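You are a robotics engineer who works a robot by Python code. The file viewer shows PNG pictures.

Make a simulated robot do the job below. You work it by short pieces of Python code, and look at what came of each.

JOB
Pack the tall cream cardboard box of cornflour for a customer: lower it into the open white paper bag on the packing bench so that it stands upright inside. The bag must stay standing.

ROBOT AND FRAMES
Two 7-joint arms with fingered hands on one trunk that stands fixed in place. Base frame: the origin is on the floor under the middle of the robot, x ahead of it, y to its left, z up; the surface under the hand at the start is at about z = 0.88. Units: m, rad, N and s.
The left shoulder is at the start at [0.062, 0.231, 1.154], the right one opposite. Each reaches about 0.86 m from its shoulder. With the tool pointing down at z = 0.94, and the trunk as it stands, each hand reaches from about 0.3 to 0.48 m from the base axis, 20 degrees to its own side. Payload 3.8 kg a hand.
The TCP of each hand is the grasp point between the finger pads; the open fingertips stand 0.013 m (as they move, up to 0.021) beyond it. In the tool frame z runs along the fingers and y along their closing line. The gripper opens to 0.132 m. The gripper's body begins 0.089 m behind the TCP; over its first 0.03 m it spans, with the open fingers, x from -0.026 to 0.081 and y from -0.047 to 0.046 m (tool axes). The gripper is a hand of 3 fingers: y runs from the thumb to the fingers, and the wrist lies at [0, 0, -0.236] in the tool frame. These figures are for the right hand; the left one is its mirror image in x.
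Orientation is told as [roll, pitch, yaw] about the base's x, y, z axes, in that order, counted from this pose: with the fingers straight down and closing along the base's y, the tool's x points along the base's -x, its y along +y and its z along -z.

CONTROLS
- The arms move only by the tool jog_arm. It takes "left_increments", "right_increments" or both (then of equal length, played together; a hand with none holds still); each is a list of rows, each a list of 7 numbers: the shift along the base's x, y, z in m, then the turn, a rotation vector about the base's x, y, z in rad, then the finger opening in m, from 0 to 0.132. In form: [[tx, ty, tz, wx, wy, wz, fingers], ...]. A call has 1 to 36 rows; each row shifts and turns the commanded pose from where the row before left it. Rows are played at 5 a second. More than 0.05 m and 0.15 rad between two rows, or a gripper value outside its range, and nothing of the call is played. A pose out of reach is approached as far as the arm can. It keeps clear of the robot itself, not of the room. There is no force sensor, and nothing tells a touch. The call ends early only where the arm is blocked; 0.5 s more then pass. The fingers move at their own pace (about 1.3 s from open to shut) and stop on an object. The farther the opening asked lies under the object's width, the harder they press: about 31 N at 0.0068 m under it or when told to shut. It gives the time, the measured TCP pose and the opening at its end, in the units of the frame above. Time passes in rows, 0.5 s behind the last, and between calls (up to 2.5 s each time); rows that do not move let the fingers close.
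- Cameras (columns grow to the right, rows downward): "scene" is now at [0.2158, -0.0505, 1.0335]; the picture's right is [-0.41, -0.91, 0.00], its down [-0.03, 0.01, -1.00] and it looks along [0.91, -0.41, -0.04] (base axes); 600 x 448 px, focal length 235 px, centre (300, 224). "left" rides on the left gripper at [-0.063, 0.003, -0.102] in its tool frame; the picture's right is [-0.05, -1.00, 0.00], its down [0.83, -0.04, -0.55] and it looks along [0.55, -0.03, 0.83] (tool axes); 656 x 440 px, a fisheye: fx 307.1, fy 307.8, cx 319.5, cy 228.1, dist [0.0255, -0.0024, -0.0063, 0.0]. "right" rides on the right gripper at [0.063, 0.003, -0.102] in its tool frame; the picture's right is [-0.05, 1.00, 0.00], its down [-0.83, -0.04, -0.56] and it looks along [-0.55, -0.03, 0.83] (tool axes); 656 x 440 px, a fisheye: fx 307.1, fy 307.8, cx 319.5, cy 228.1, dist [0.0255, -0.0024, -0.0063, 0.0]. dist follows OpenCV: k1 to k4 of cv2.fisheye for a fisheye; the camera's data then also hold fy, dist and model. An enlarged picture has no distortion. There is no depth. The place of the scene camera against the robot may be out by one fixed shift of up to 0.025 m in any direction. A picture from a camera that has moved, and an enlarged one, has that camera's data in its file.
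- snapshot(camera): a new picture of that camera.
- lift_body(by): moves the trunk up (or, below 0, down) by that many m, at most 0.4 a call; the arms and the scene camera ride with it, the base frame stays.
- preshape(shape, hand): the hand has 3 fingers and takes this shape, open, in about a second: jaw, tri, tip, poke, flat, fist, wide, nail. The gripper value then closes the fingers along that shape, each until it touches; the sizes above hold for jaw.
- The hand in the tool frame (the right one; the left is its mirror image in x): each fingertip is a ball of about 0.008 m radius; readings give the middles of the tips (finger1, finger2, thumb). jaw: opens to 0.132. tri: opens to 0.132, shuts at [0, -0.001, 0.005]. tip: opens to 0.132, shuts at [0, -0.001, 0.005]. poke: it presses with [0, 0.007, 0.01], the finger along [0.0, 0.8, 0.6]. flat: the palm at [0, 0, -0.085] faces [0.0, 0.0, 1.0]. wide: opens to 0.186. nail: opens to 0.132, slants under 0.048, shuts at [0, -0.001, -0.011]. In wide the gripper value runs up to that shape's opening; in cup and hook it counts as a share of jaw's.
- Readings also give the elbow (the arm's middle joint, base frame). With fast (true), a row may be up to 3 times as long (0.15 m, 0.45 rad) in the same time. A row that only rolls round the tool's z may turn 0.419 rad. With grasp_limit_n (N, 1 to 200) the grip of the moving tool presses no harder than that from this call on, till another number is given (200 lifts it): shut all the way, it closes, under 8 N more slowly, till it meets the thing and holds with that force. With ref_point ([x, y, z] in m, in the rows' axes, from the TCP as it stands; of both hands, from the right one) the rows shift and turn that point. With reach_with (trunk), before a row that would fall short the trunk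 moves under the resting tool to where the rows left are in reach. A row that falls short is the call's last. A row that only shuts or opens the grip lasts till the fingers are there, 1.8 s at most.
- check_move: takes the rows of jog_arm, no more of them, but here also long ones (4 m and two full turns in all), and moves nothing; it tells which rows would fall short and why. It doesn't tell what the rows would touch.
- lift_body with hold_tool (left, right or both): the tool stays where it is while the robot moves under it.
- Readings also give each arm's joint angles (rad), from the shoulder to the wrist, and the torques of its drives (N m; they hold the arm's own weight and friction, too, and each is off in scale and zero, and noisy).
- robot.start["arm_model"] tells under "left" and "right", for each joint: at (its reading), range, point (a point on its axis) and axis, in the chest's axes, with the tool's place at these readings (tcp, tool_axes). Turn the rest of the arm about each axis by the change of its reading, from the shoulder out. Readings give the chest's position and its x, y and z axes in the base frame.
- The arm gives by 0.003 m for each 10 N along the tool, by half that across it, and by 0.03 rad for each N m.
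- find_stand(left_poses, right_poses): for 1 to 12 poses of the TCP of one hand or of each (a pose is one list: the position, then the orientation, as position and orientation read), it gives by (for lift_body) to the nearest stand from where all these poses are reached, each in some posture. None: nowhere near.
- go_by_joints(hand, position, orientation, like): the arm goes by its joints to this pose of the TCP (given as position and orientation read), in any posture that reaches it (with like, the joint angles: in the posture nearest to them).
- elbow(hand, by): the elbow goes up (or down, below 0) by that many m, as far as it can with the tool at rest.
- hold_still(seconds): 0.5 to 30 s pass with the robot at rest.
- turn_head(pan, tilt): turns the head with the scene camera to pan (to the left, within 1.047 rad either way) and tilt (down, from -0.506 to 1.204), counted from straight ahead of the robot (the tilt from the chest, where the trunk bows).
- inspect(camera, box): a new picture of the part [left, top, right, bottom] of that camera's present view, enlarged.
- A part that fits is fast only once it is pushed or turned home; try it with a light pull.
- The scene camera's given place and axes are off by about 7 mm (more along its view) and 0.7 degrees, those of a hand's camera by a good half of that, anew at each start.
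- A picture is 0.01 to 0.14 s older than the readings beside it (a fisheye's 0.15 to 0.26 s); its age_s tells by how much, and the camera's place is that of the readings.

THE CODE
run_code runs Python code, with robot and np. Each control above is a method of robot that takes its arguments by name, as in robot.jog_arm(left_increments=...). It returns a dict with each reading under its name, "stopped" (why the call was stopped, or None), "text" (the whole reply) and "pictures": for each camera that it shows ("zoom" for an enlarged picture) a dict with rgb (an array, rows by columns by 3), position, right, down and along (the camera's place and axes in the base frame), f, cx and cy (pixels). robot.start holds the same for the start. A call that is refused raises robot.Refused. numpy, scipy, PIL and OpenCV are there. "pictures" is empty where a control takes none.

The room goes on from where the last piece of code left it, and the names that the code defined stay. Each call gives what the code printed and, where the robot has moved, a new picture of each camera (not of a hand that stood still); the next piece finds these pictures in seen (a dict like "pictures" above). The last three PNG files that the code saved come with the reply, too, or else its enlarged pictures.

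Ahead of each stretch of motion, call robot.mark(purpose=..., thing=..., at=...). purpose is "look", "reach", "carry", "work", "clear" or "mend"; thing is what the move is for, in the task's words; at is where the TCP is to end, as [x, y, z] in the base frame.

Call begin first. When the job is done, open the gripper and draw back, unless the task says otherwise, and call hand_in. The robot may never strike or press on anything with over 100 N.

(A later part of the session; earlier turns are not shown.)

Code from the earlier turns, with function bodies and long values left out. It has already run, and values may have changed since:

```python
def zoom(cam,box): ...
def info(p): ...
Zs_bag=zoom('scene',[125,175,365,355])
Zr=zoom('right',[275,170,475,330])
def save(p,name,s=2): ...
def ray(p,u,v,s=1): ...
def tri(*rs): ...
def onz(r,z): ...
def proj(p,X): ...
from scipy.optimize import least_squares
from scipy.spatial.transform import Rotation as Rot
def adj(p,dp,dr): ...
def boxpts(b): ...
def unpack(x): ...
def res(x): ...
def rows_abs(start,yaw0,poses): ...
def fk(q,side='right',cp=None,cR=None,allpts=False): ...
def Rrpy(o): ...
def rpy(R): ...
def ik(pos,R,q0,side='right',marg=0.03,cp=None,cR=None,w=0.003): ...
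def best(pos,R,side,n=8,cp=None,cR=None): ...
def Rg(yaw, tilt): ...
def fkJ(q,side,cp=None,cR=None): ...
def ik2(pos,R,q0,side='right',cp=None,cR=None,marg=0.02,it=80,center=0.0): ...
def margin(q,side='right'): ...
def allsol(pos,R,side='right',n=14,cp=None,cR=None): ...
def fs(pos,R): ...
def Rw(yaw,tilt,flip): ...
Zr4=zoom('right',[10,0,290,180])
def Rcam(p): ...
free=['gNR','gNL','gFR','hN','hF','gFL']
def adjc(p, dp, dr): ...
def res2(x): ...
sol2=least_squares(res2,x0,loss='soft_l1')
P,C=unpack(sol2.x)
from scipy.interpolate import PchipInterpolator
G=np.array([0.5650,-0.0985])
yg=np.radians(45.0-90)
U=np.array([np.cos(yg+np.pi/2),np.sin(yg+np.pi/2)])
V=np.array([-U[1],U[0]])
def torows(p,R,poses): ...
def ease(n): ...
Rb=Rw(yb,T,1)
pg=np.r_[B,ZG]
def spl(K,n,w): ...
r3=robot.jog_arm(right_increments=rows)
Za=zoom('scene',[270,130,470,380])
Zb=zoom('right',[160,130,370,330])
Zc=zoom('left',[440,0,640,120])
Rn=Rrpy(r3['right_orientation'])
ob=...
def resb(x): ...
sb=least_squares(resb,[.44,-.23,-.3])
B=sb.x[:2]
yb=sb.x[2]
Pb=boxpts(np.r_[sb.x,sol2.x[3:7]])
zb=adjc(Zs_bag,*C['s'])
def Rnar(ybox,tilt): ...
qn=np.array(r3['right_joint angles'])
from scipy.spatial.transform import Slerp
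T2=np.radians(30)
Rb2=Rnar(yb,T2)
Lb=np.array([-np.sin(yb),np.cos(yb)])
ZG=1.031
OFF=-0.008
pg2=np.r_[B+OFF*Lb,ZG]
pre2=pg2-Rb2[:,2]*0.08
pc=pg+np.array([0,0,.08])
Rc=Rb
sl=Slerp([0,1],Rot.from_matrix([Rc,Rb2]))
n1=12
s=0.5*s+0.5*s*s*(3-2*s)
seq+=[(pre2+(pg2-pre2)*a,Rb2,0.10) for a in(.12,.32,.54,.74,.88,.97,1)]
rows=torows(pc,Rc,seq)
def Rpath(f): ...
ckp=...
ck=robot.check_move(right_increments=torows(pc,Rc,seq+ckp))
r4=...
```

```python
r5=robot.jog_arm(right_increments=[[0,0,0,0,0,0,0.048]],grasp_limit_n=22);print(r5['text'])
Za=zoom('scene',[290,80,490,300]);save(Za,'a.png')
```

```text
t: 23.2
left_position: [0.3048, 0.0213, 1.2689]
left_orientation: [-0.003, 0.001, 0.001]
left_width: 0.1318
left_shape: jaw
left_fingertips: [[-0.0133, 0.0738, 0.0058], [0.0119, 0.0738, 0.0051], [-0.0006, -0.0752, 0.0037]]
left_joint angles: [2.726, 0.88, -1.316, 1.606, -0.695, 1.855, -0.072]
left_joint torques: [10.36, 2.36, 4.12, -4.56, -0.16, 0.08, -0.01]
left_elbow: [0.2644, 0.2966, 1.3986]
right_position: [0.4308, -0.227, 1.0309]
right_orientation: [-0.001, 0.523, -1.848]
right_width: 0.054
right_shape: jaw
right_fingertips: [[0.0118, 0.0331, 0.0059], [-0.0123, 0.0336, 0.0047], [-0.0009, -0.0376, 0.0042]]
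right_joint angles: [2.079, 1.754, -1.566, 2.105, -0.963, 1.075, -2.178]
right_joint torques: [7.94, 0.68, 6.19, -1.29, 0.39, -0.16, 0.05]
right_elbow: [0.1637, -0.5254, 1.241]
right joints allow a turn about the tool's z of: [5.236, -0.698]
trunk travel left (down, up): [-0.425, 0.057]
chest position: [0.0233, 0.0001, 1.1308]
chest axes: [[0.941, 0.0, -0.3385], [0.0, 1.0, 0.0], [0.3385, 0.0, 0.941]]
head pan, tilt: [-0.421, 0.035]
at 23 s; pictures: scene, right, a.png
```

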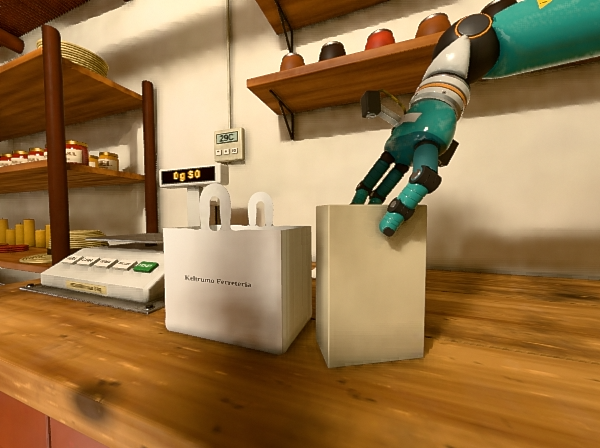

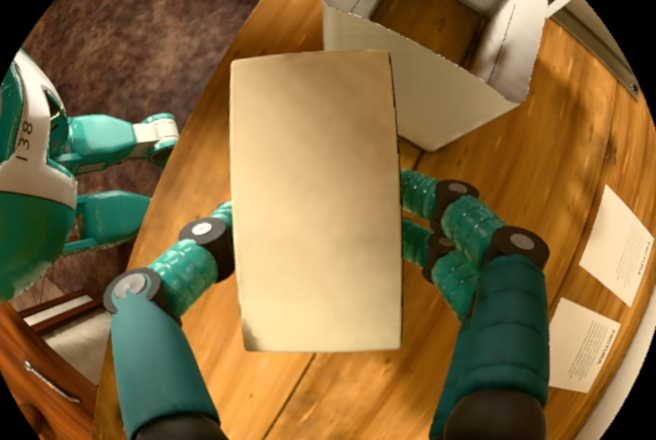

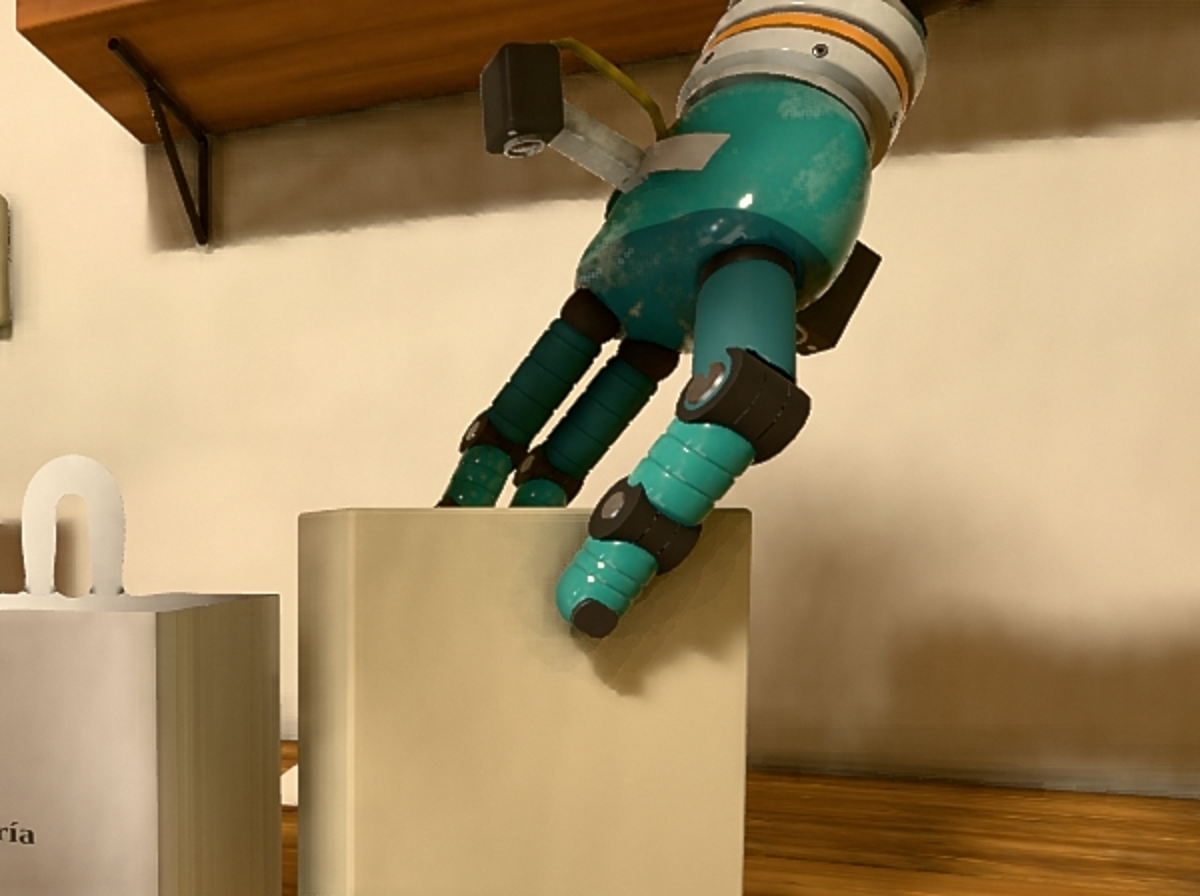

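```python
W=0.048
def spl(K,n,w,e=0.65):
    K=np.array(K,float);d=np.r_[0,np.cumsum(np.linalg.norm(np.diff(K*[1,1,1,.15],axis=0),axis=1))];f=PchipInterpolator(d/d[-1],K)
    s=np.arange(1,n+1)/n;s=(1-e)*s+e*s*s*(3-2*s)
    return [(np.r_[G+U*k[0]+V*k[1],k[2]],Rpath(k[3]),w) for k in f(s)]
u0,v0=(pg2[:2]-G)@U,(pg2[:2]-G)@V;print(u0,v0)
Zpre=seen['right']
lift=spl([(u0,v0,ZG,0),(u0,v0,1.06,0),(u0,v0,1.12,.35),(u0+.004,v0*.6,1.175,.75),(u0+.025,0,1.2,.95),(-.125,0,1.205,1)],13,W,0.8)
rows=torows(pg2,Rb2,lift);print(np.array(rows))
robot.mark(purpose='carry',thing='tall cream cardboard box of cornflour',at=np.r_[G-.032*U,ZG].tolist())
r6=robot.jog_arm(right_increments=rows);print(r6['text'])
```

```text
-0.1852234676355749 0.005112318216524967
[[-0.      0.      0.0083  0.      0.      0.      0.048 ]
 [ 0.      0.      0.0144  0.      0.      0.      0.048 ]
 [ 0.      0.      0.0171  0.     -0.     -0.0083  0.048 ]
 [ 0.      0.      0.0184  0.     -0.     -0.0487  0.048 ]
 [ 0.      0.      0.0192 -0.      0.     -0.0778  0.048 ]
 [ 0.0001  0.      0.0202 -0.      0.     -0.0734  0.048 ]
 [ 0.0011  0.0003  0.0203  0.     -0.     -0.0738  0.048 ]
 [ 0.002   0.0007  0.0188 -0.     -0.     -0.0725  0.048 ]
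 [ 0.0047  0.0026  0.0172 -0.      0.     -0.0679  0.048 ]
 [ 0.0108  0.0081  0.0134 -0.     -0.     -0.0551  0.048 ]
 [ 0.0105  0.0104  0.0044  0.     -0.     -0.0215  0.048 ]
 [ 0.0105  0.0105  0.0019  0.     -0.     -0.0097  0.048 ]
 [ 0.0064  0.0064  0.0003 -0.      0.     -0.0016  0.048 ]]
t: 26.3
left_position: [0.3048, 0.0209, 1.2669]
left_orientation: [-0.003, 0.001, 0.001]
left_width: 0.1318
left_shape: jaw
left_fingertips: [[-0.0133, 0.0738, 0.0058], [0.0119, 0.0738, 0.0051], [-0.0006, -0.0752, 0.0037]]
left_joint angles: [2.731, 0.878, -1.314, 1.602, -0.695, 1.859, -0.072]
left_joint torques: [11.02, 2.27, 4.56, -4.79, -0.06, 0.16, 0.01]
left_elbow: [0.2651, 0.2982, 1.3949]
right_position: [0.4785, -0.1893, 1.205]
right_orientation: [-0.003, 0.524, -2.356]
right_width: 0.0529
right_shape: jaw
right_fingertips: [[0.0118, 0.0331, 0.0059], [-0.0123, 0.0336, 0.0047], [-0.0001, -0.0377, 0.0048]]
right_joint angles: [2.463, 1.527, -1.463, 1.854, -1.047, 1.37, -1.429]
right_joint torques: [11.12, -0.97, 7.72, -3.8, -0.05, -1.12, -0.06]
right_elbow: [0.2094, -0.4794, 1.3006]
right joints allow a turn about the tool's z of: [4.538, -1.571]
trunk travel left (down, up): [-0.425, 0.057]
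chest position: [0.0226, -0.0006, 1.1292]
chest axes: [[0.9396, 0.0, -0.3424], [0.0, 1.0, 0.0001], [0.3424, -0.0001, 0.9396]]
head pan, tilt: [-0.421, 0.035]
at 26 s; pictures: scene, right
```

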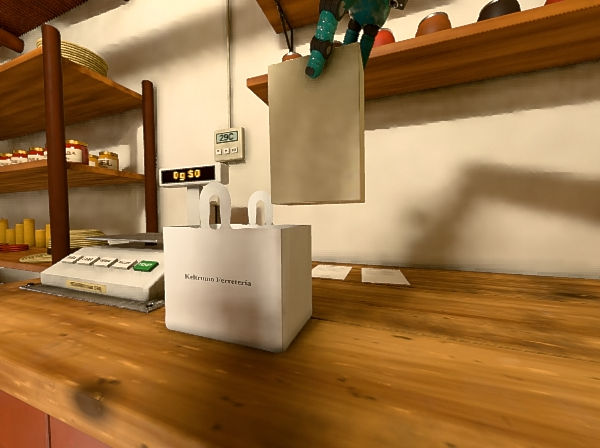

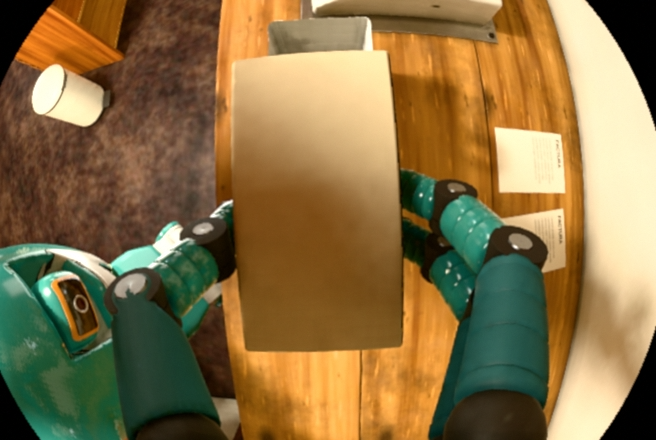

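```python
Za=zoom('scene',[150,30,400,250]);save(Za,'a.png');print(info(Za))
Zb=zoom('right',[200,0,440,370]);save(Zb,'b.png');print(info(Zb))
Zc=zoom('left',[440,0,640,120]);save(Zc,'c.png');print(info(Zc))
Pe=boxpts(np.r_[G-.117*U,yg,sol2.x[3:5],0.8815+1.205-ZG,sol2.x[6]])
for k in Pe:print(k,[np.round(proj(adjc(p,*C[c]),Pe[k])*2+.5) for c,p in(('s',Za),('r',Zb),('l',Zc))])
for k in free:print(k,[np.round(proj(adjc(p,*C[c]),P[k])*2+.5) for c,p in(('s',Za),('r',Zb),('l',Zc))])
```

```text
{'position': [0.2162, -0.0507, 1.0336], 'right': [-0.4081, -0.9129, 0.0001], 'down': [-0.033, 0.0146, -0.9993], 'along': [0.9123, -0.4078, -0.0361], 'f': 477.6, 'cx': 350.9, 'cy': 395.1, 'age_s': 0.02, 'rgb': (448, 600, 3)}
{'position': [0.482, -0.1874, 1.3228], 'right': [0.6756, -0.7367, -0.0296], 'down': [-0.7342, -0.6759, 0.065], 'along': [-0.0679, -0.0222, -0.9974], 'f': 442.9, 'cx': 326.7, 'cy': 424.9, 'age_s': 0.181, 'rgb': (656, 656, 3)}
{'position': [0.3671, 0.025, 1.3703], 'right': [0.0522, -0.9986, 0.0031], 'down': [-0.83, -0.0418, 0.5562], 'along': [-0.5553, -0.0317, -0.8311], 'f': 372.8, 'cx': -143.5, 'cy': 799.2, 'age_s': 0.188, 'rgb': (656, 656, 3)}
b_bn [array([581., 695.]), array([570., 605.]), array([310., 517.])]
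b_bl [array([656., 705.]), array([767., 596.]), array([574., 240.])]
b_br [array([936., 684.]), array([587., 962.]), array([424., 928.])]
b_bf [array([958., 697.]), array([778., 956.]), array([644., 750.])]
b_tn [array([576., 139.]), array([375., 274.]), array([ 1880., -1007.])]
b_tl [array([653., 237.]), array([915., 241.]), array([ 4359., -3530.])]
b_tr [array([939.,  45.]), array([ 431., 1234.]), array([1439.,  685.])]
b_tf [array([961., 171.]), array([ 937., 1222.]), array([2345.,  112.])]
gNR [array([627., 808.]), array([512., 713.]), array([188., 774.])]
gNL [array([147., 805.]), array([488., 154.]), array([-139., -104.])]
gFR [array([748., 792.]), array([836., 697.]), array([585., 380.])]
hN [array([347., 620.]), array([465., 324.]), array([162., 138.])]
hF [array([529., 653.]), array([870., 302.]), array([ 854., -770.])]
gFL [array([366., 792.]), array([819., 137.]), array([ 384., -974.])]
at 26 s; pictures: a.png, b.png, c.png
```

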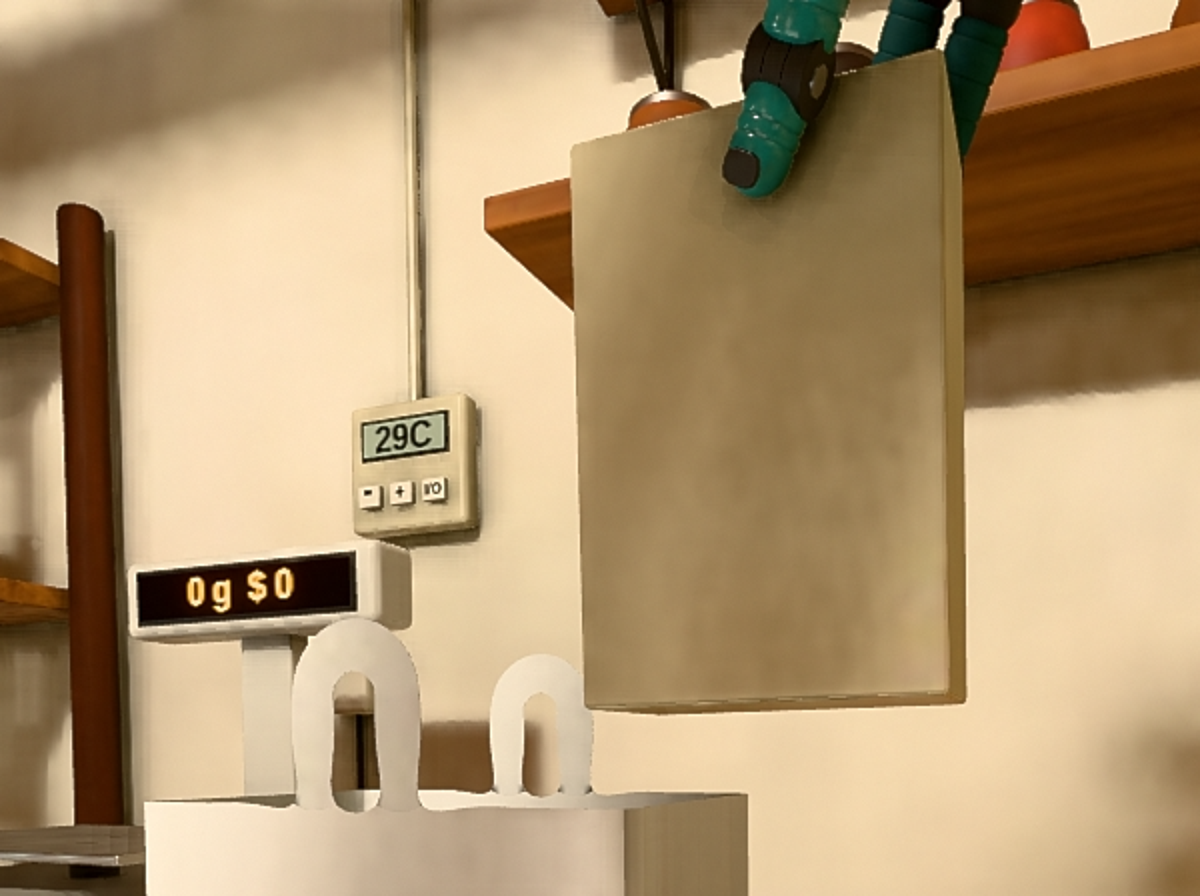

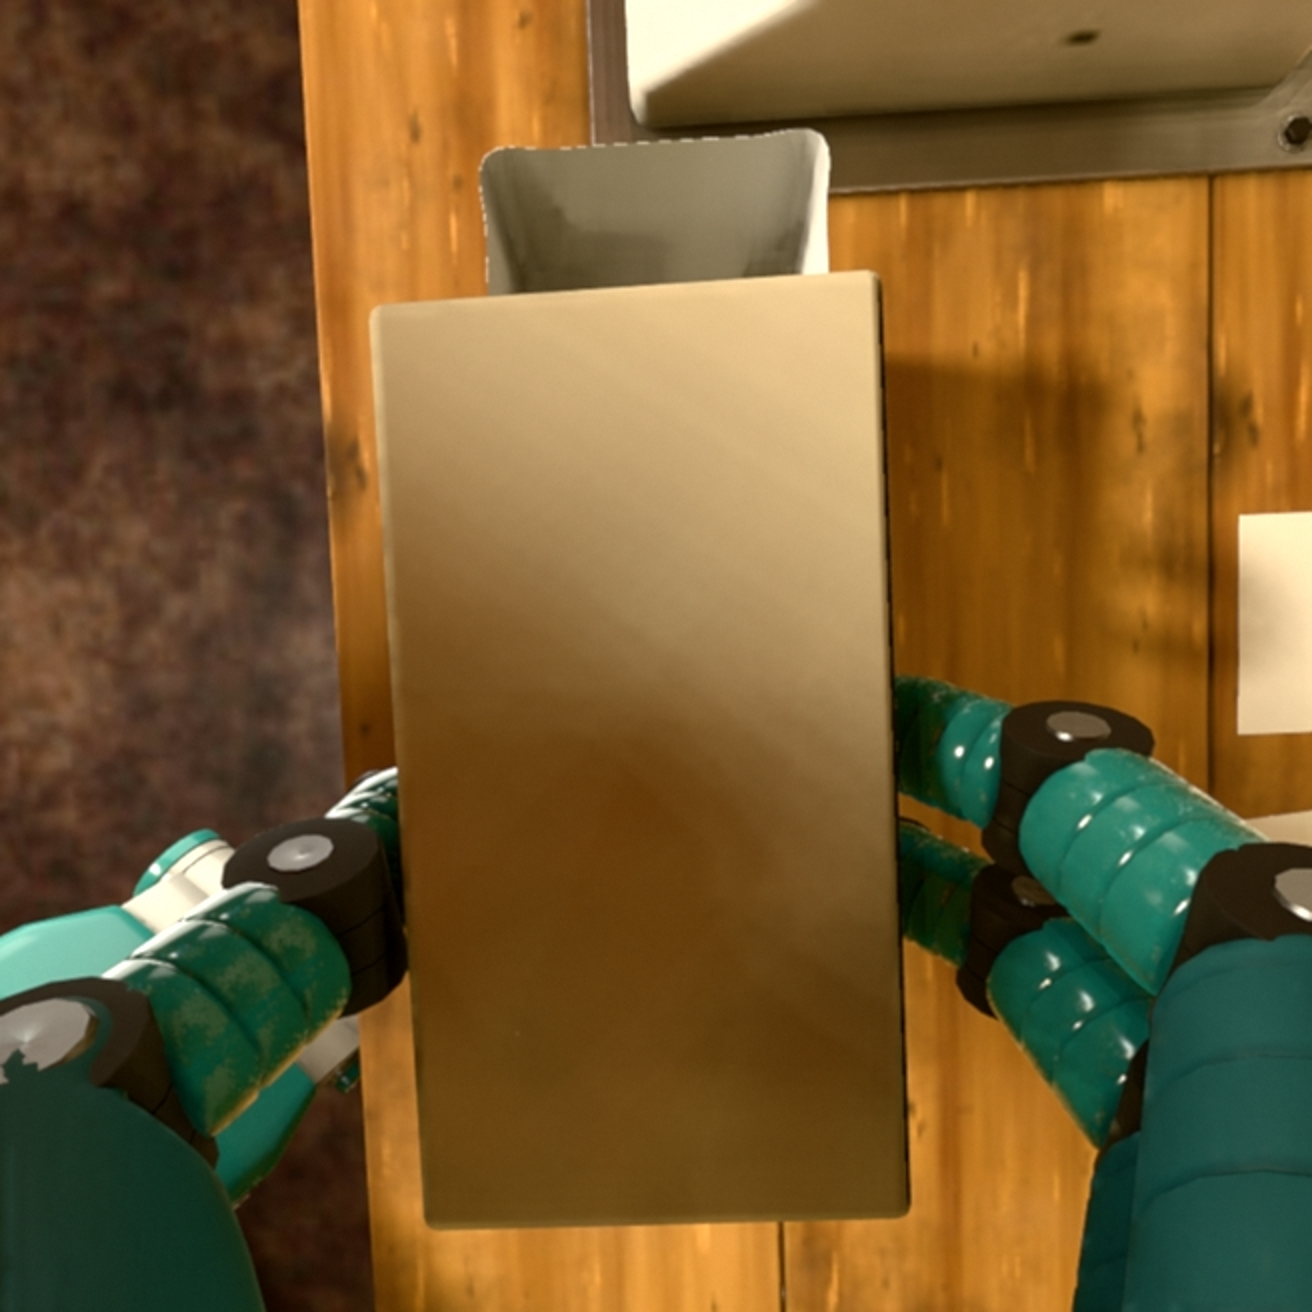

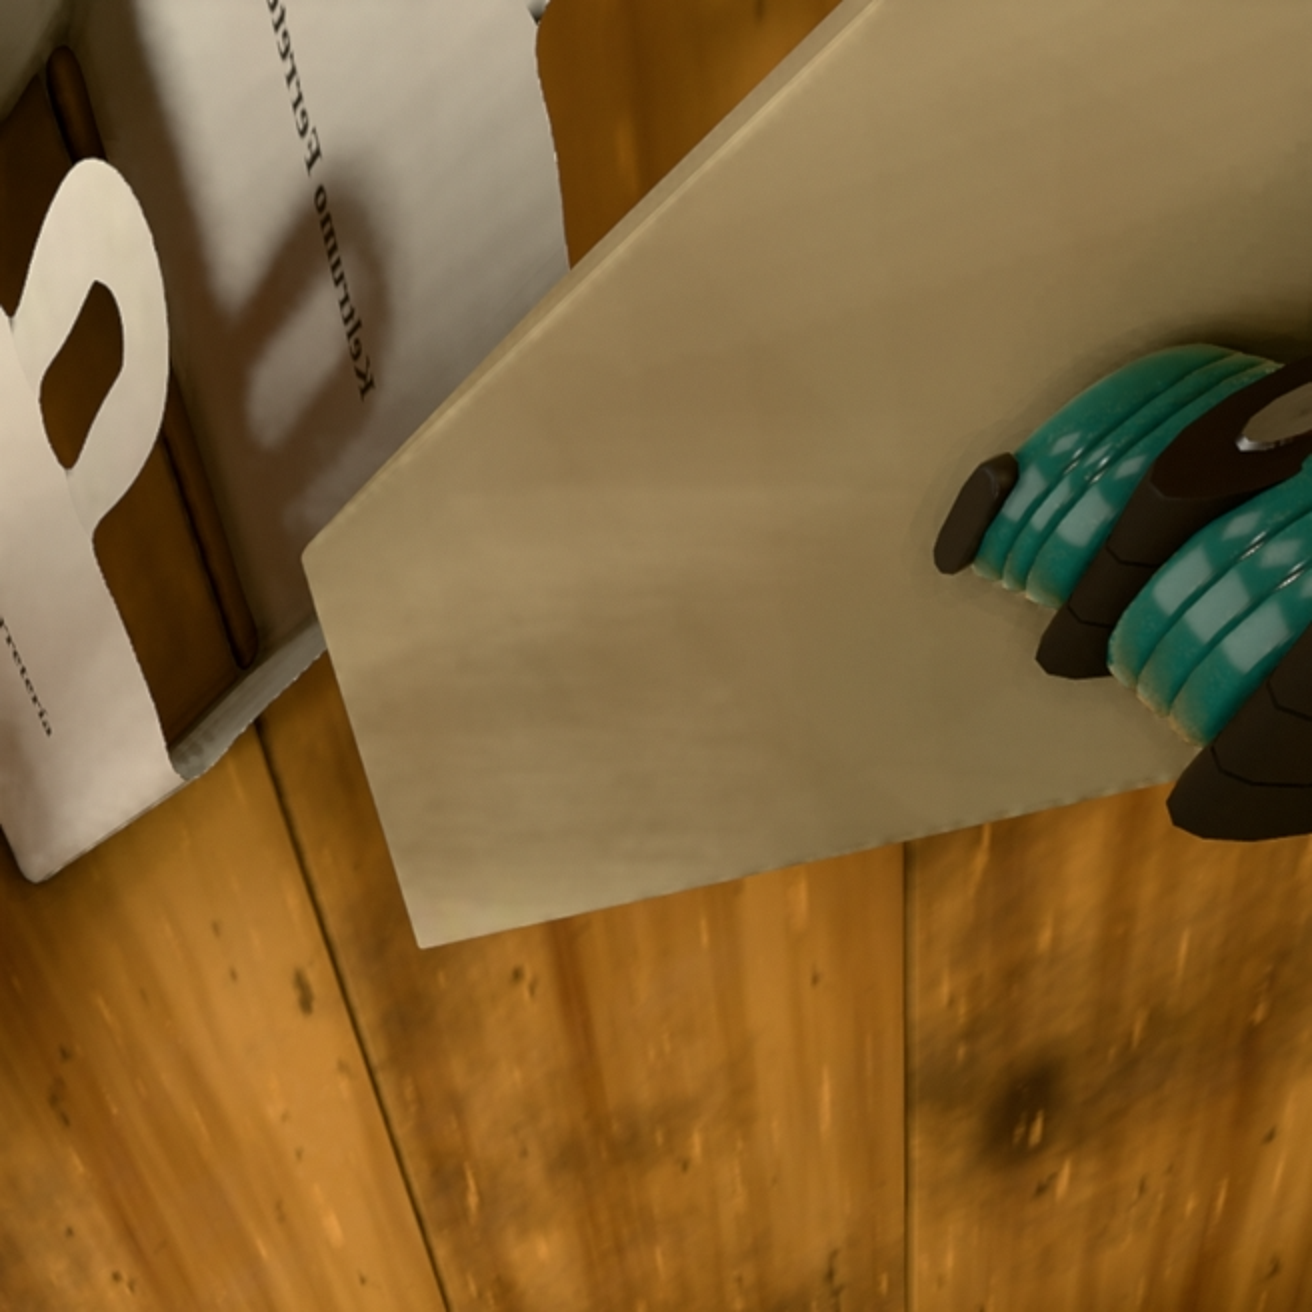

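```python
ob=[('b_tn','s',Za,(570,148)),('b_tr','s',Za,(943,48)),('b_bn','s',Za,(586,705)),('b_br','s',Za,(949,692)),('b_bf','s',Za,(967,703)),('b_bl','s',Za,(660,715)),
('b_tn','r',Zb,(368,305)),('b_tl','r',Zb,(882,268)),('b_tr','r',Zb,(425,1230)),('b_tf','r',Zb,(911,1218)),
('b_bn','l',Zc,(300,555)),('b_br','l',Zc,(420,949))]
P0=boxpts(np.r_[0,0,0,sol2.x[3:5],0,sol2.x[6]])
def b6(x):
    R=Rot.from_rotvec(np.r_[U*x[3]+V*x[4],0]).as_matrix()@Rot.from_rotvec([0,0,yg+x[5]]).as_matrix()
    return {k:R@v+np.r_[G+U*x[0]+V*x[1],x[2]] for k,v in P0.items()}
def res6(x):
    Pb=b6(x)
    return np.concatenate([(proj(adjc(p,*C[c]),Pb[k])-((np.array(uv)+.5)/2-.5))/p['f']*np.linalg.norm(Pb[k]-p['position'])*1000 for k,c,p,uv in ob])
s6=least_squares(res6,[-.117,0,1.055,0,0,0],loss='soft_l1');print(s6.x,np.degrees(s6.x[3:]),np.round(s6.fun,1))
for k,v in b6(s6.x).items():print(k,round((v[:2]-G)@U,4),round((v[:2]-G)@V,4),round(v[2],4))
# rim of the bag's near short side from the earlier close views
z4=adjc(Zr4,*C['r']);z0=adjc(Zr,*C['r'])
for p,L in((z4,[(1010,1185),(1060,1125),(1110,1070),(1160,1025)]),(z0,[(560,680),(620,635),(700,578),(780,514)])):
    for uv in L:
        X=onz(ray(p,*uv,2),1.0225);print(round((X[:2]-G)@U,4),round((X[:2]-G)@V,4))
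```

```text
[-0.1208  0.0016  1.0526 -0.0025  0.0194  0.0098] [-0.1447  1.1139  0.5621] [ 1.5 -0.2 -0.6 -0.2  1.   0.8  0.7 -0.3  0.7 -0.4  0.8 -0.  -0.4 -0.
  0.  -0.1 -0.3  0.4  1.  -0.1 -1.6 -0.3 -0.8 -2. ]
b_bn -0.0674 0.0312 1.0515
b_bl -0.0669 -0.0269 1.0516
b_br -0.1748 0.0302 1.0535
b_bf -0.1742 -0.028 1.0537
b_tn -0.0642 0.0317 1.2191
b_tl -0.0636 -0.0265 1.2192
b_tr -0.1715 0.0306 1.2212
b_tf -0.171 -0.0275 1.2213
-0.0919 0.0282
-0.091 0.002
-0.0911 -0.0213
-0.0929 -0.0412
-0.0917 -0.0367
-0.0912 -0.0154
-0.0898 0.0114
-0.0901 0.0384
at 26 s; pictures: none, as the robot has not moved
```

```python
pc=lift[-1][0];Rc=lift[-1][1]
Rf=Rot.from_rotvec(np.r_[-0.019*V,-0.008]).as_matrix()@Rc
UF=-0.031;VF=0.0015;ZF=1.033
K=np.array([(-.125,0,1.205),(-.08,VF,1.205),(-.042,VF,1.201),(UF,VF,1.187),(UF,VF,1.15),(UF,VF,1.045)])
d=np.r_[0,np.cumsum(np.linalg.norm(np.diff(K,axis=0),axis=1))];f=PchipInterpolator(d,K)
st=np.array([.007,.014,.018,.018,.016,.013,.011,.011,.012,.014,.016,.018,.018,.018,.017,.014,.011,.008]);ss=np.cumsum(st)*d[-1]/st.sum()
pts=list(f(np.minimum(ss,d[-1])))+[(UF,VF,1.039),(UF,VF,1.035),(UF,VF,ZF)]
sl=Slerp([0,1],Rot.from_matrix([Rc,Rf]))
seq=[(np.r_[G+U*k[0]+V*k[1],k[2]],sl(min(1,(i+1)/5)).as_matrix(),W) for i,k in enumerate(pts)]
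print(np.array(pts))
rows=torows(pc,Rc,seq)
ck=robot.check_move(right_increments=rows);print(ck['text'])
if 'fall short' not in ck['text']:
    robot.mark(purpose='carry',thing='tall cream cardboard box of cornflour',at=seq[-1][0].tolist())
    r7=robot.jog_arm(right_increments=rows);print(r7['text']);print(seq[-1][0],rpy(Rf))
    Za=zoom('scene',[140,110,380,370]);save(Za,'a.png')
    Zc=zoom('left',[440,0,640,120]);save(Zc,'c.png')
```

```text
[[-0.1183  0.0003  1.205 ]
 [-0.1049  0.0009  1.205 ]
 [-0.0877  0.0014  1.205 ]
 [-0.0701  0.0015  1.2047]
 [-0.0539  0.0015  1.2033]
 [-0.0427  0.0015  1.2012]
 [-0.0344  0.0015  1.1949]
 [-0.031   0.0015  1.185 ]
 [-0.031   0.0015  1.1739]
 [-0.031   0.0015  1.1601]
 [-0.031   0.0015  1.1445]
 [-0.031   0.0015  1.1273]
 [-0.031   0.0015  1.1101]
 [-0.031   0.0015  1.0928]
 [-0.031   0.0015  1.0766]
 [-0.031   0.0015  1.0632]
 [-0.031   0.0015  1.0527]
 [-0.031   0.0015  1.045 ]
 [-0.031   0.0015  1.039 ]
 [-0.031   0.0015  1.035 ]
 [-0.031   0.0015  1.033 ]]
every row is in reach
right fingertips at the last pose, as now bent (base frame): [[0.574, -0.134, 1.035], [0.56, -0.148, 1.022], [0.517, -0.091, 1.029]]
t: 30.7
left_position: [0.3045, 0.0208, 1.2672]
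left_orientation: [-0.003, 0.001, 0.001]
left_width: 0.1318
left_shape: jaw
left_fingertips: [[-0.0133, 0.0738, 0.0058], [0.0119, 0.0738, 0.0051], [-0.0006, -0.0752, 0.0037]]
left_joint angles: [2.717, 0.88, -1.318, 1.611, -0.698, 1.848, -0.073]
left_joint torques: [10.33, 2.02, 4.14, -4.41, -0.17, 0.05, 0.0]
left_elbow: [0.2675, 0.2996, 1.4023]
right_position: [0.5417, -0.1195, 1.0337]
right_orientation: [0.002, 0.544, -2.362]
right_width: 0.0527
right_shape: jaw
right_fingertips: [[0.0118, 0.0331, 0.0059], [-0.0123, 0.0336, 0.0047], [-0.0001, -0.0377, 0.0048]]
right_joint angles: [2.14, 1.309, -1.583, 1.944, -1.407, 0.937, -1.239]
right_joint torques: [14.83, 2.69, 8.9, -2.97, -0.3, -1.05, 0.0]
right_elbow: [0.2842, -0.4518, 1.2589]
right joints allow a turn about the tool's z of: [4.712, -1.745]
trunk travel left (down, up): [-0.425, 0.057]
chest position: [0.0205, -0.0004, 1.1324]
chest axes: [[0.9432, 0.0, -0.3322], [0.0, 1.0, 0.0001], [0.3322, -0.0001, 0.9432]]
head pan, tilt: [-0.421, 0.035]
[ 0.542  -0.1194  1.033 ] [-0.0001  0.5426 -2.3642]
at 31 s; pictures: scene, right, a.png, c.png
```

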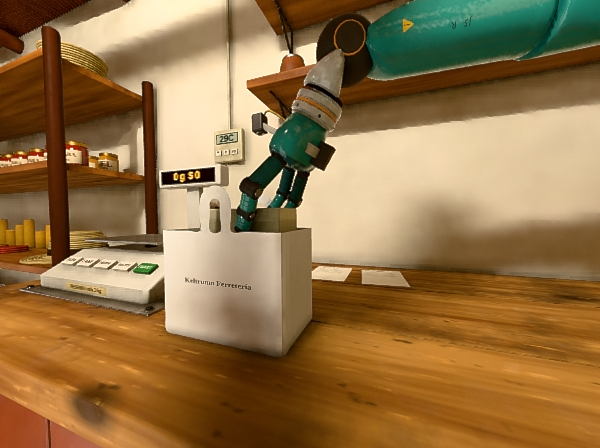

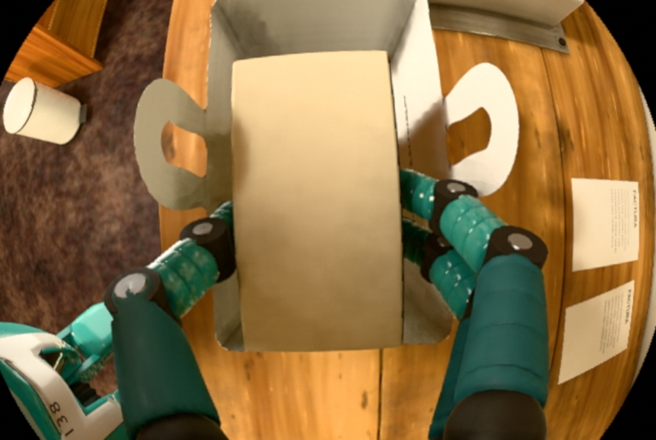

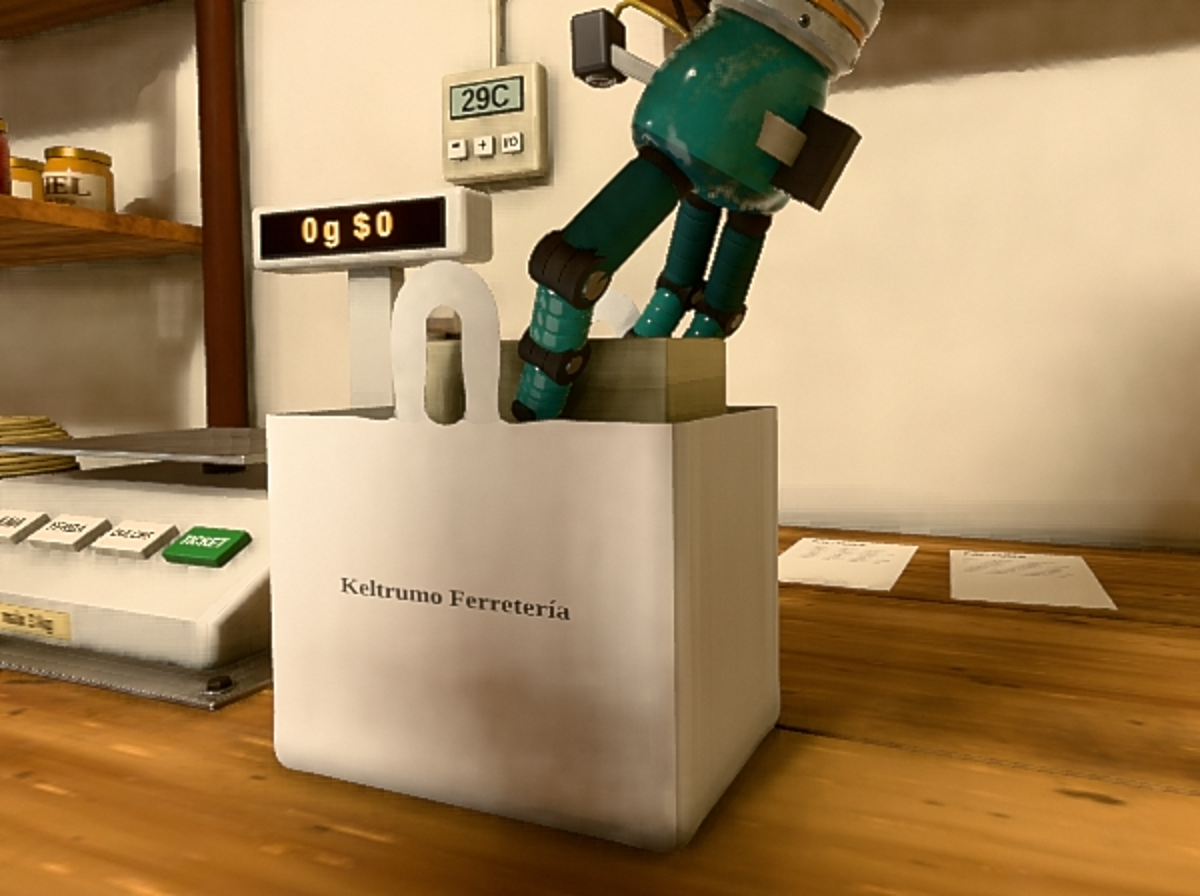

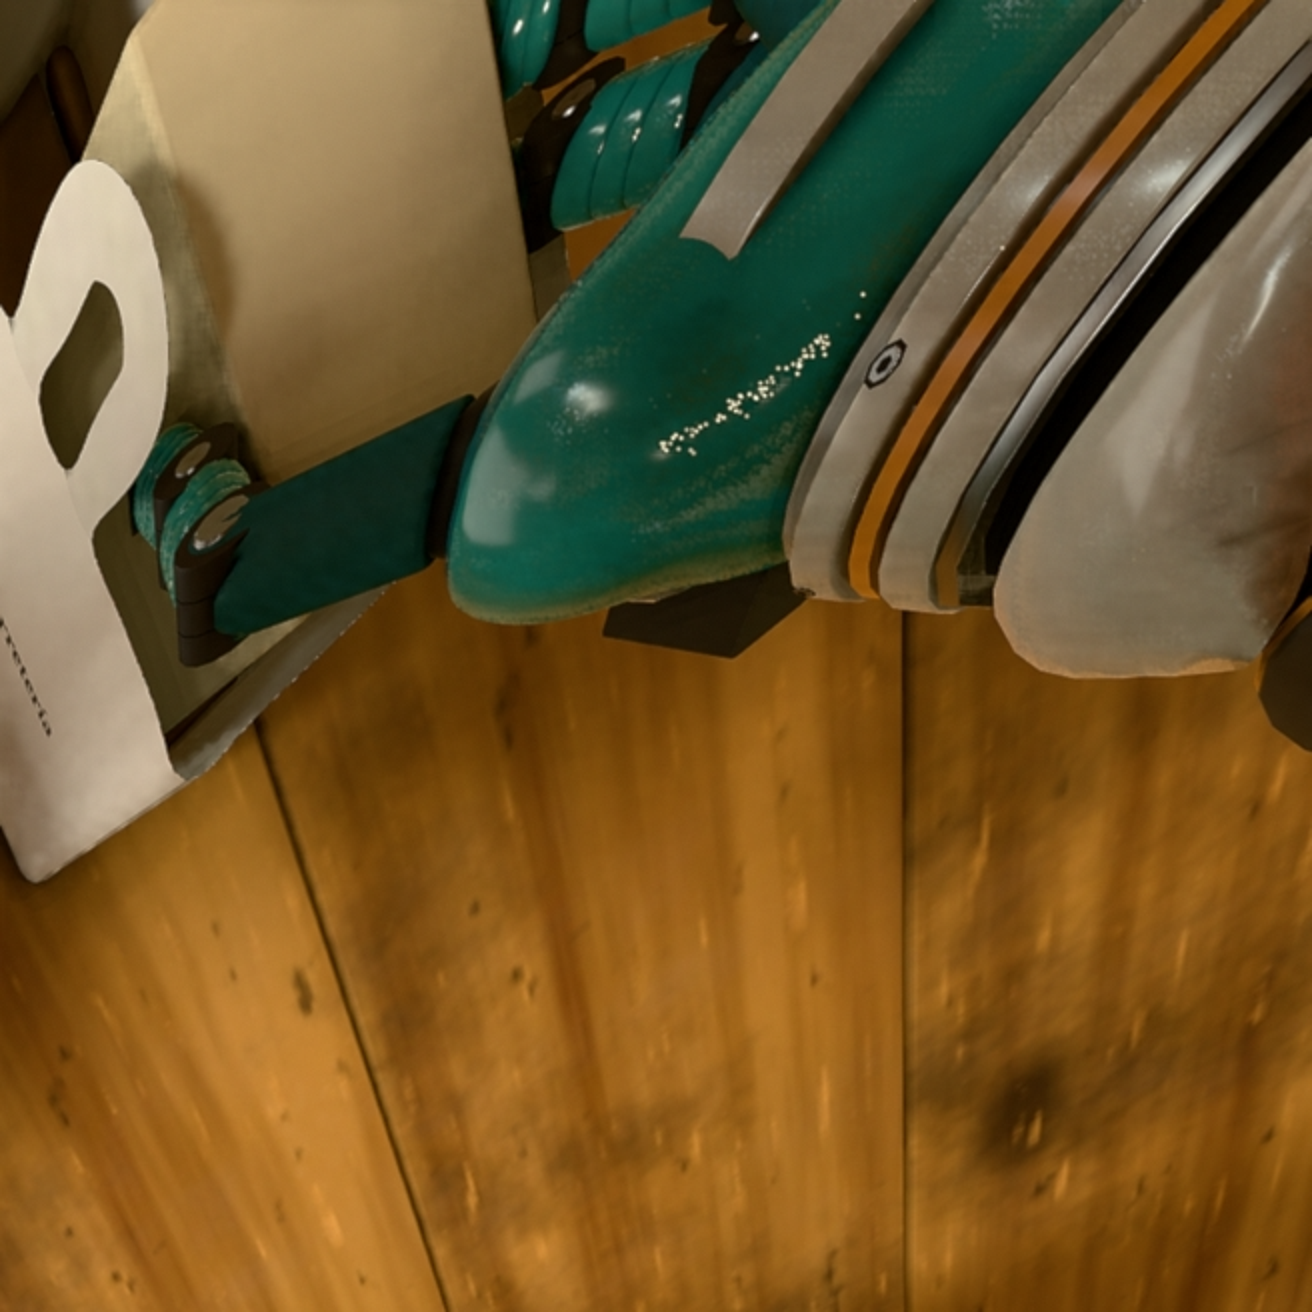

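```python
print(info(Za))
za=adjc(Za,*C['s'])
def onv(p,uv,v):
    o,d=ray(p,*uv,2);X=o+d*(v-(o[:2]-G)@V)/(d[:2]@V);return round((X[:2]-G)@U,4),round(X[2],4)
print('box top',onv(za,(667,338),.032),onv(za,(725,338),-.026),onv(za,(430,340),.032))
print('rim',onv(za,(672,423),.0545),onv(za,(266,413),.0545),onv(za,(777,406),-.0545))
def wrench(r):
    q=np.array(r['right_joint angles']);p,R,J,_=fkJ(q,'right',np.array(r['chest position']),np.array(r['chest axes']).T);return np.round(J[2],3),r['right_joint torques']
for r_ in(r4,r6,r7):print(wrench(r_))
```

```text
{'position': [0.2167, -0.0507, 1.0384], 'right': [-0.4081, -0.9129, 0.0], 'down': [-0.0329, 0.0146, -0.9994], 'along': [0.9123, -0.4079, -0.036], 'f': 404.2, 'cx': 368.9, 'cy': 196.4, 'age_s': 0.048, 'rgb': (448, 600, 3)}
box top (np.float64(-0.0772), np.float64(1.0507)) (np.float64(-0.0765), np.float64(1.0525)) (np.float64(0.0277), np.float64(1.0516))
rim (np.float64(-0.0896), np.float64(1.0222)) (np.float64(0.0909), np.float64(1.0226)) (np.float64(-0.0902), np.float64(1.0225))
(array([ 0.366,  0.095,  0.339, -0.122,  0.06 , -0.097,  0.   ]), [8.69, 1.16, 6.54, -1.9, 0.28, -0.27, 0.02])
(array([ 0.414,  0.099,  0.355, -0.211, -0.016, -0.117,  0.   ]), [11.12, -0.97, 7.72, -3.8, -0.05, -1.12, -0.06])
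(array([ 0.484,  0.146,  0.412, -0.143, -0.032, -0.116,  0.   ]), [14.83, 2.69, 8.9, -2.97, -0.3, -1.05, 0.0])
at 31 s; pictures: none, as the robot has not moved
```

```python
pf=seq[-1][0]+np.array([0,0,-.003])
robot.mark(purpose='carry',thing='tall cream cardboard box of cornflour',at=pf.tolist())
r8=robot.jog_arm(right_increments=[[0,0,-.003,0,0,0,W]])
print(r8['right_position'],r8['right_joint torques'])
back=-Rf[:,2]*0.13+np.array([0,0,.02])
robot.mark(purpose='clear',thing='tall cream cardboard box of cornflour',at=(pf+back).tolist())
r9=robot.jog_arm(right_increments=[[0,0,0,0,0,0,0.070]])
print(r9['right_position'],r9['right_width'],r9['right_fingertips'],r9['right_joint torques'])
if r9['right_width']>0.065:
    fr_=np.diff(np.r_[0,.04,.12,.25,.42,.6,.77,.9,.97,1])
    rows=[list(back*a)+[0,0,0,0.070 if i<5 else 0.10] for i,a in enumerate(fr_)]
    r10=robot.jog_arm(right_increments=rows);print(r10['text'])
Za=zoom('scene',[140,150,360,370]);save(Za,'a.png')
Zc=zoom('left',[440,0,640,120]);save(Zc,'c.png')
```

```text
[0.5421, -0.1193, 1.0332] [11.79, 2.26, 6.56, -1.62, -0.02, -0.44, -0.07]
[0.5409, -0.1193, 1.0289] 0.07 [[0.012, 0.0428, 0.0051], [-0.0111, 0.0429, 0.0055], [-0.0005, -0.0444, 0.0035]] [13.1, 2.57, 6.76, -2.1, -0.12, -0.43, -0.04]
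t: 34.5
left_position: [0.3038, 0.0221, 1.2678]
left_orientation: [-0.003, 0.001, 0.001]
left_width: 0.1318
left_shape: jaw
left_fingertips: [[-0.0133, 0.0738, 0.0058], [0.0119, 0.0738, 0.0051], [-0.0006, -0.0752, 0.0037]]
left_joint angles: [2.735, 0.878, -1.312, 1.599, -0.693, 1.862, -0.07]
left_joint torques: [10.37, 1.9, 4.17, -4.42, -0.19, 0.01, -0.03]
left_elbow: [0.2655, 0.2967, 1.4006]
right_position: [0.4954, -0.1651, 1.1617]
right_orientation: [0.001, 0.543, -2.362]
right_width: 0.0996
right_shape: jaw
right_fingertips: [[0.0124, 0.058, 0.0049], [-0.0118, 0.058, 0.0053], [0.0003, -0.059, 0.004]]
right_joint angles: [2.405, 1.492, -1.511, 1.922, -1.127, 1.222, -1.372]
right_joint torques: [10.04, -1.22, 6.08, -3.21, -0.08, -0.4, -0.04]
right_elbow: [0.2249, -0.4778, 1.2931]
right joints allow a turn about the tool's z of: [4.538, -1.571]
trunk travel left (down, up): [-0.425, 0.057]
chest position: [0.0245, -0.0008, 1.1279]
chest axes: [[0.9389, 0.0, -0.3442], [0.0, 1.0, 0.0], [0.3442, 0.0, 0.9389]]
head pan, tilt: [-0.421, 0.035]
at 35 s; pictures: scene, right, a.png, c.png
```

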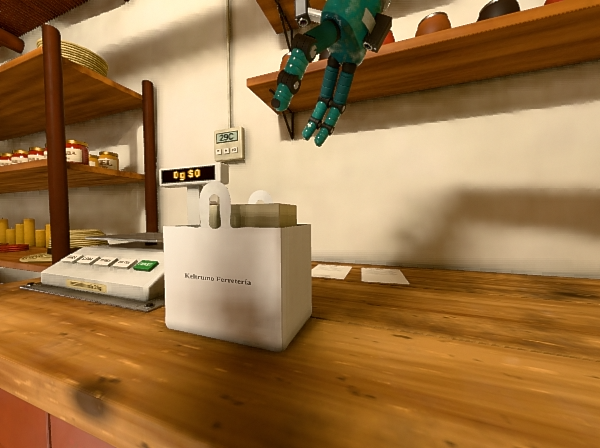

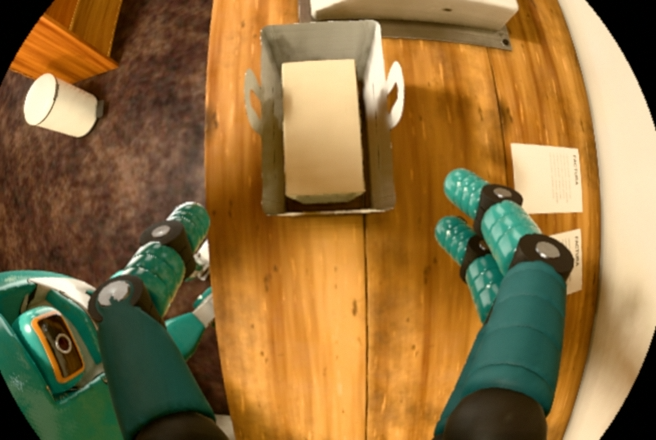

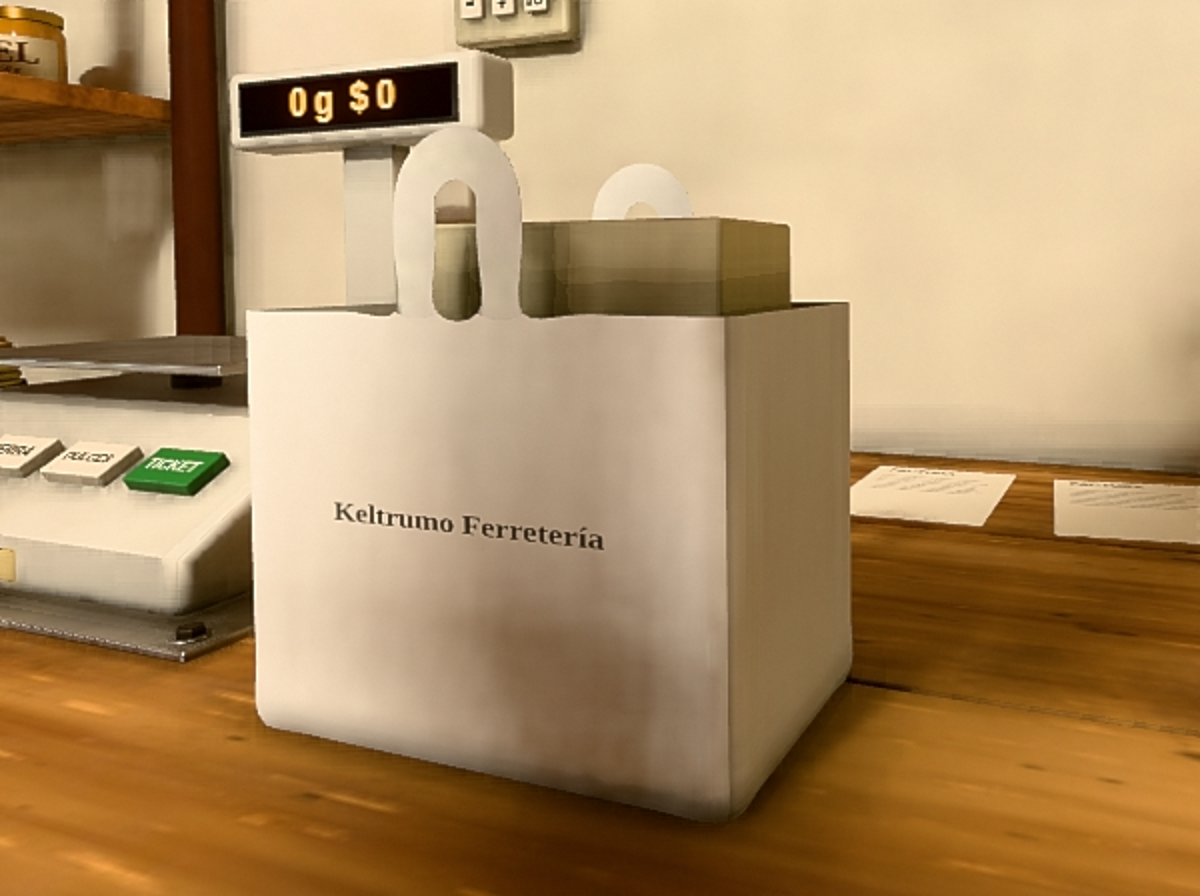

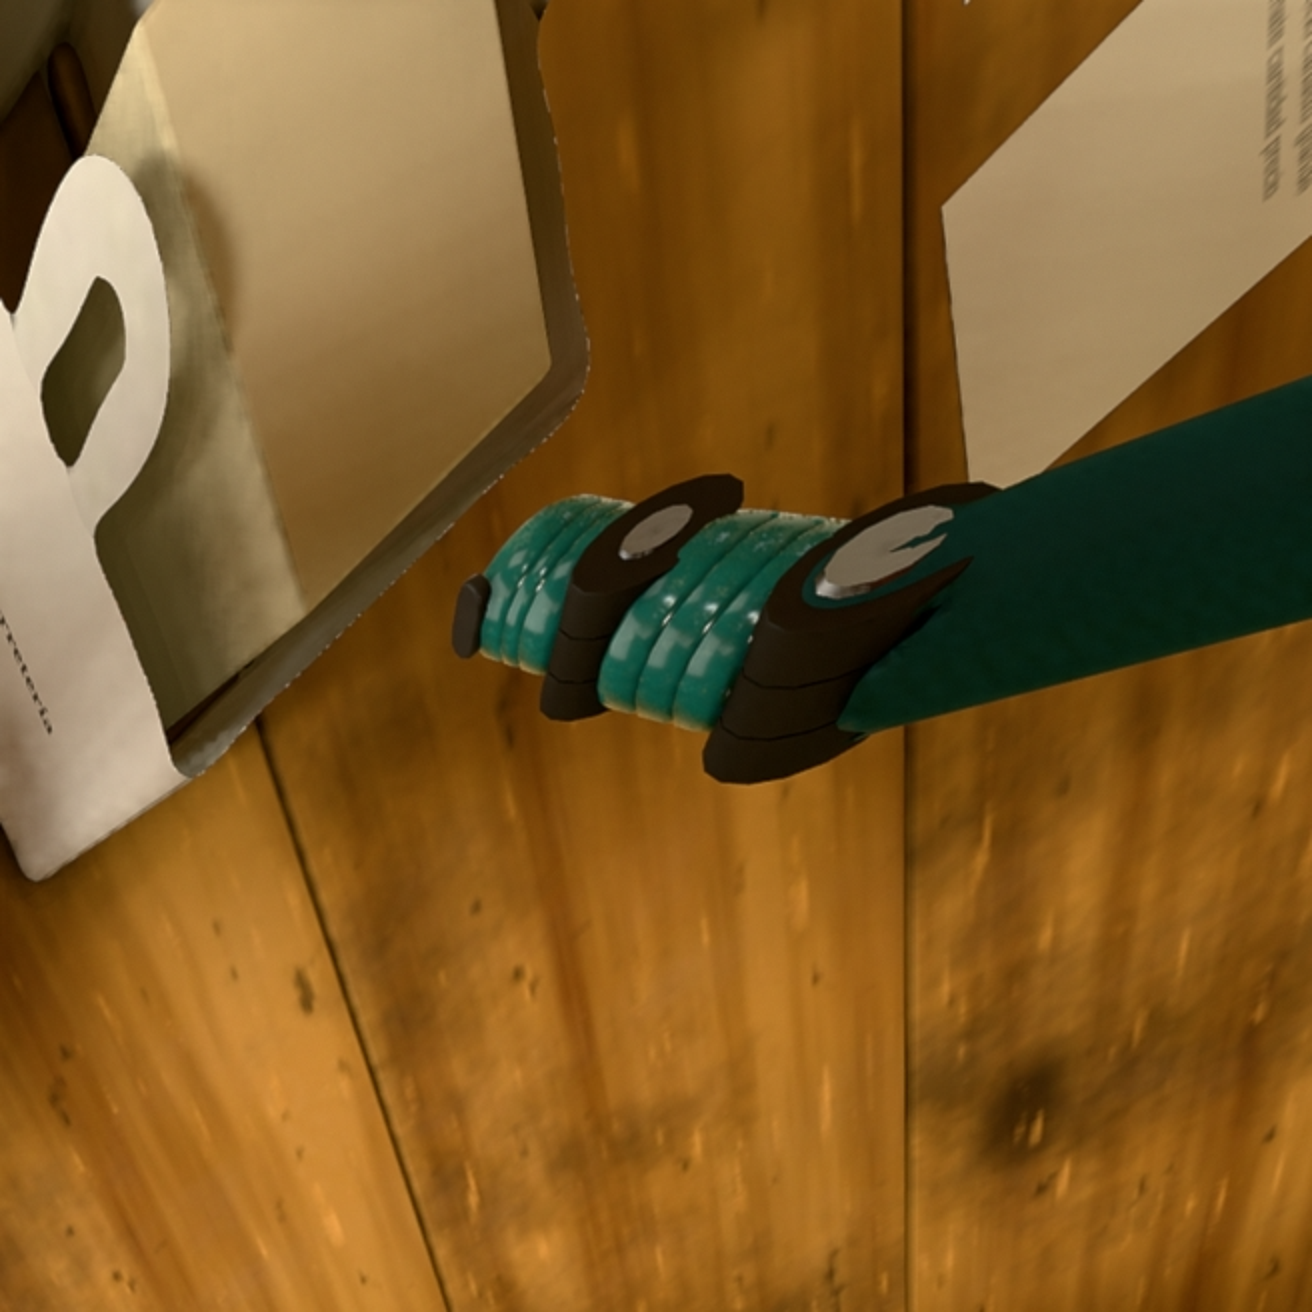

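```python
za=adjc(Za,*C['s'])
print('box top',onv(za,(721,217),.032),onv(za,(790,224),-.026),onv(za,(438,224),.032))
print('rim',onv(za,(724,316),.0545),onv(za,(247,310),.0545),onv(za,(849,302),-.0545))
Zb=zoom('right',[220,5,430,230]);save(Zb,'b.png')
```

```text
box top (np.float64(-0.0779), np.float64(1.051)) (np.float64(-0.0775), np.float64(1.0514)) (np.float64(0.0284), np.float64(1.0512))
rim (np.float64(-0.0893), np.float64(1.0224)) (np.float64(0.0906), np.float64(1.0222)) (np.float64(-0.0903), np.float64(1.0226))
at 35 s; pictures: b.png
```

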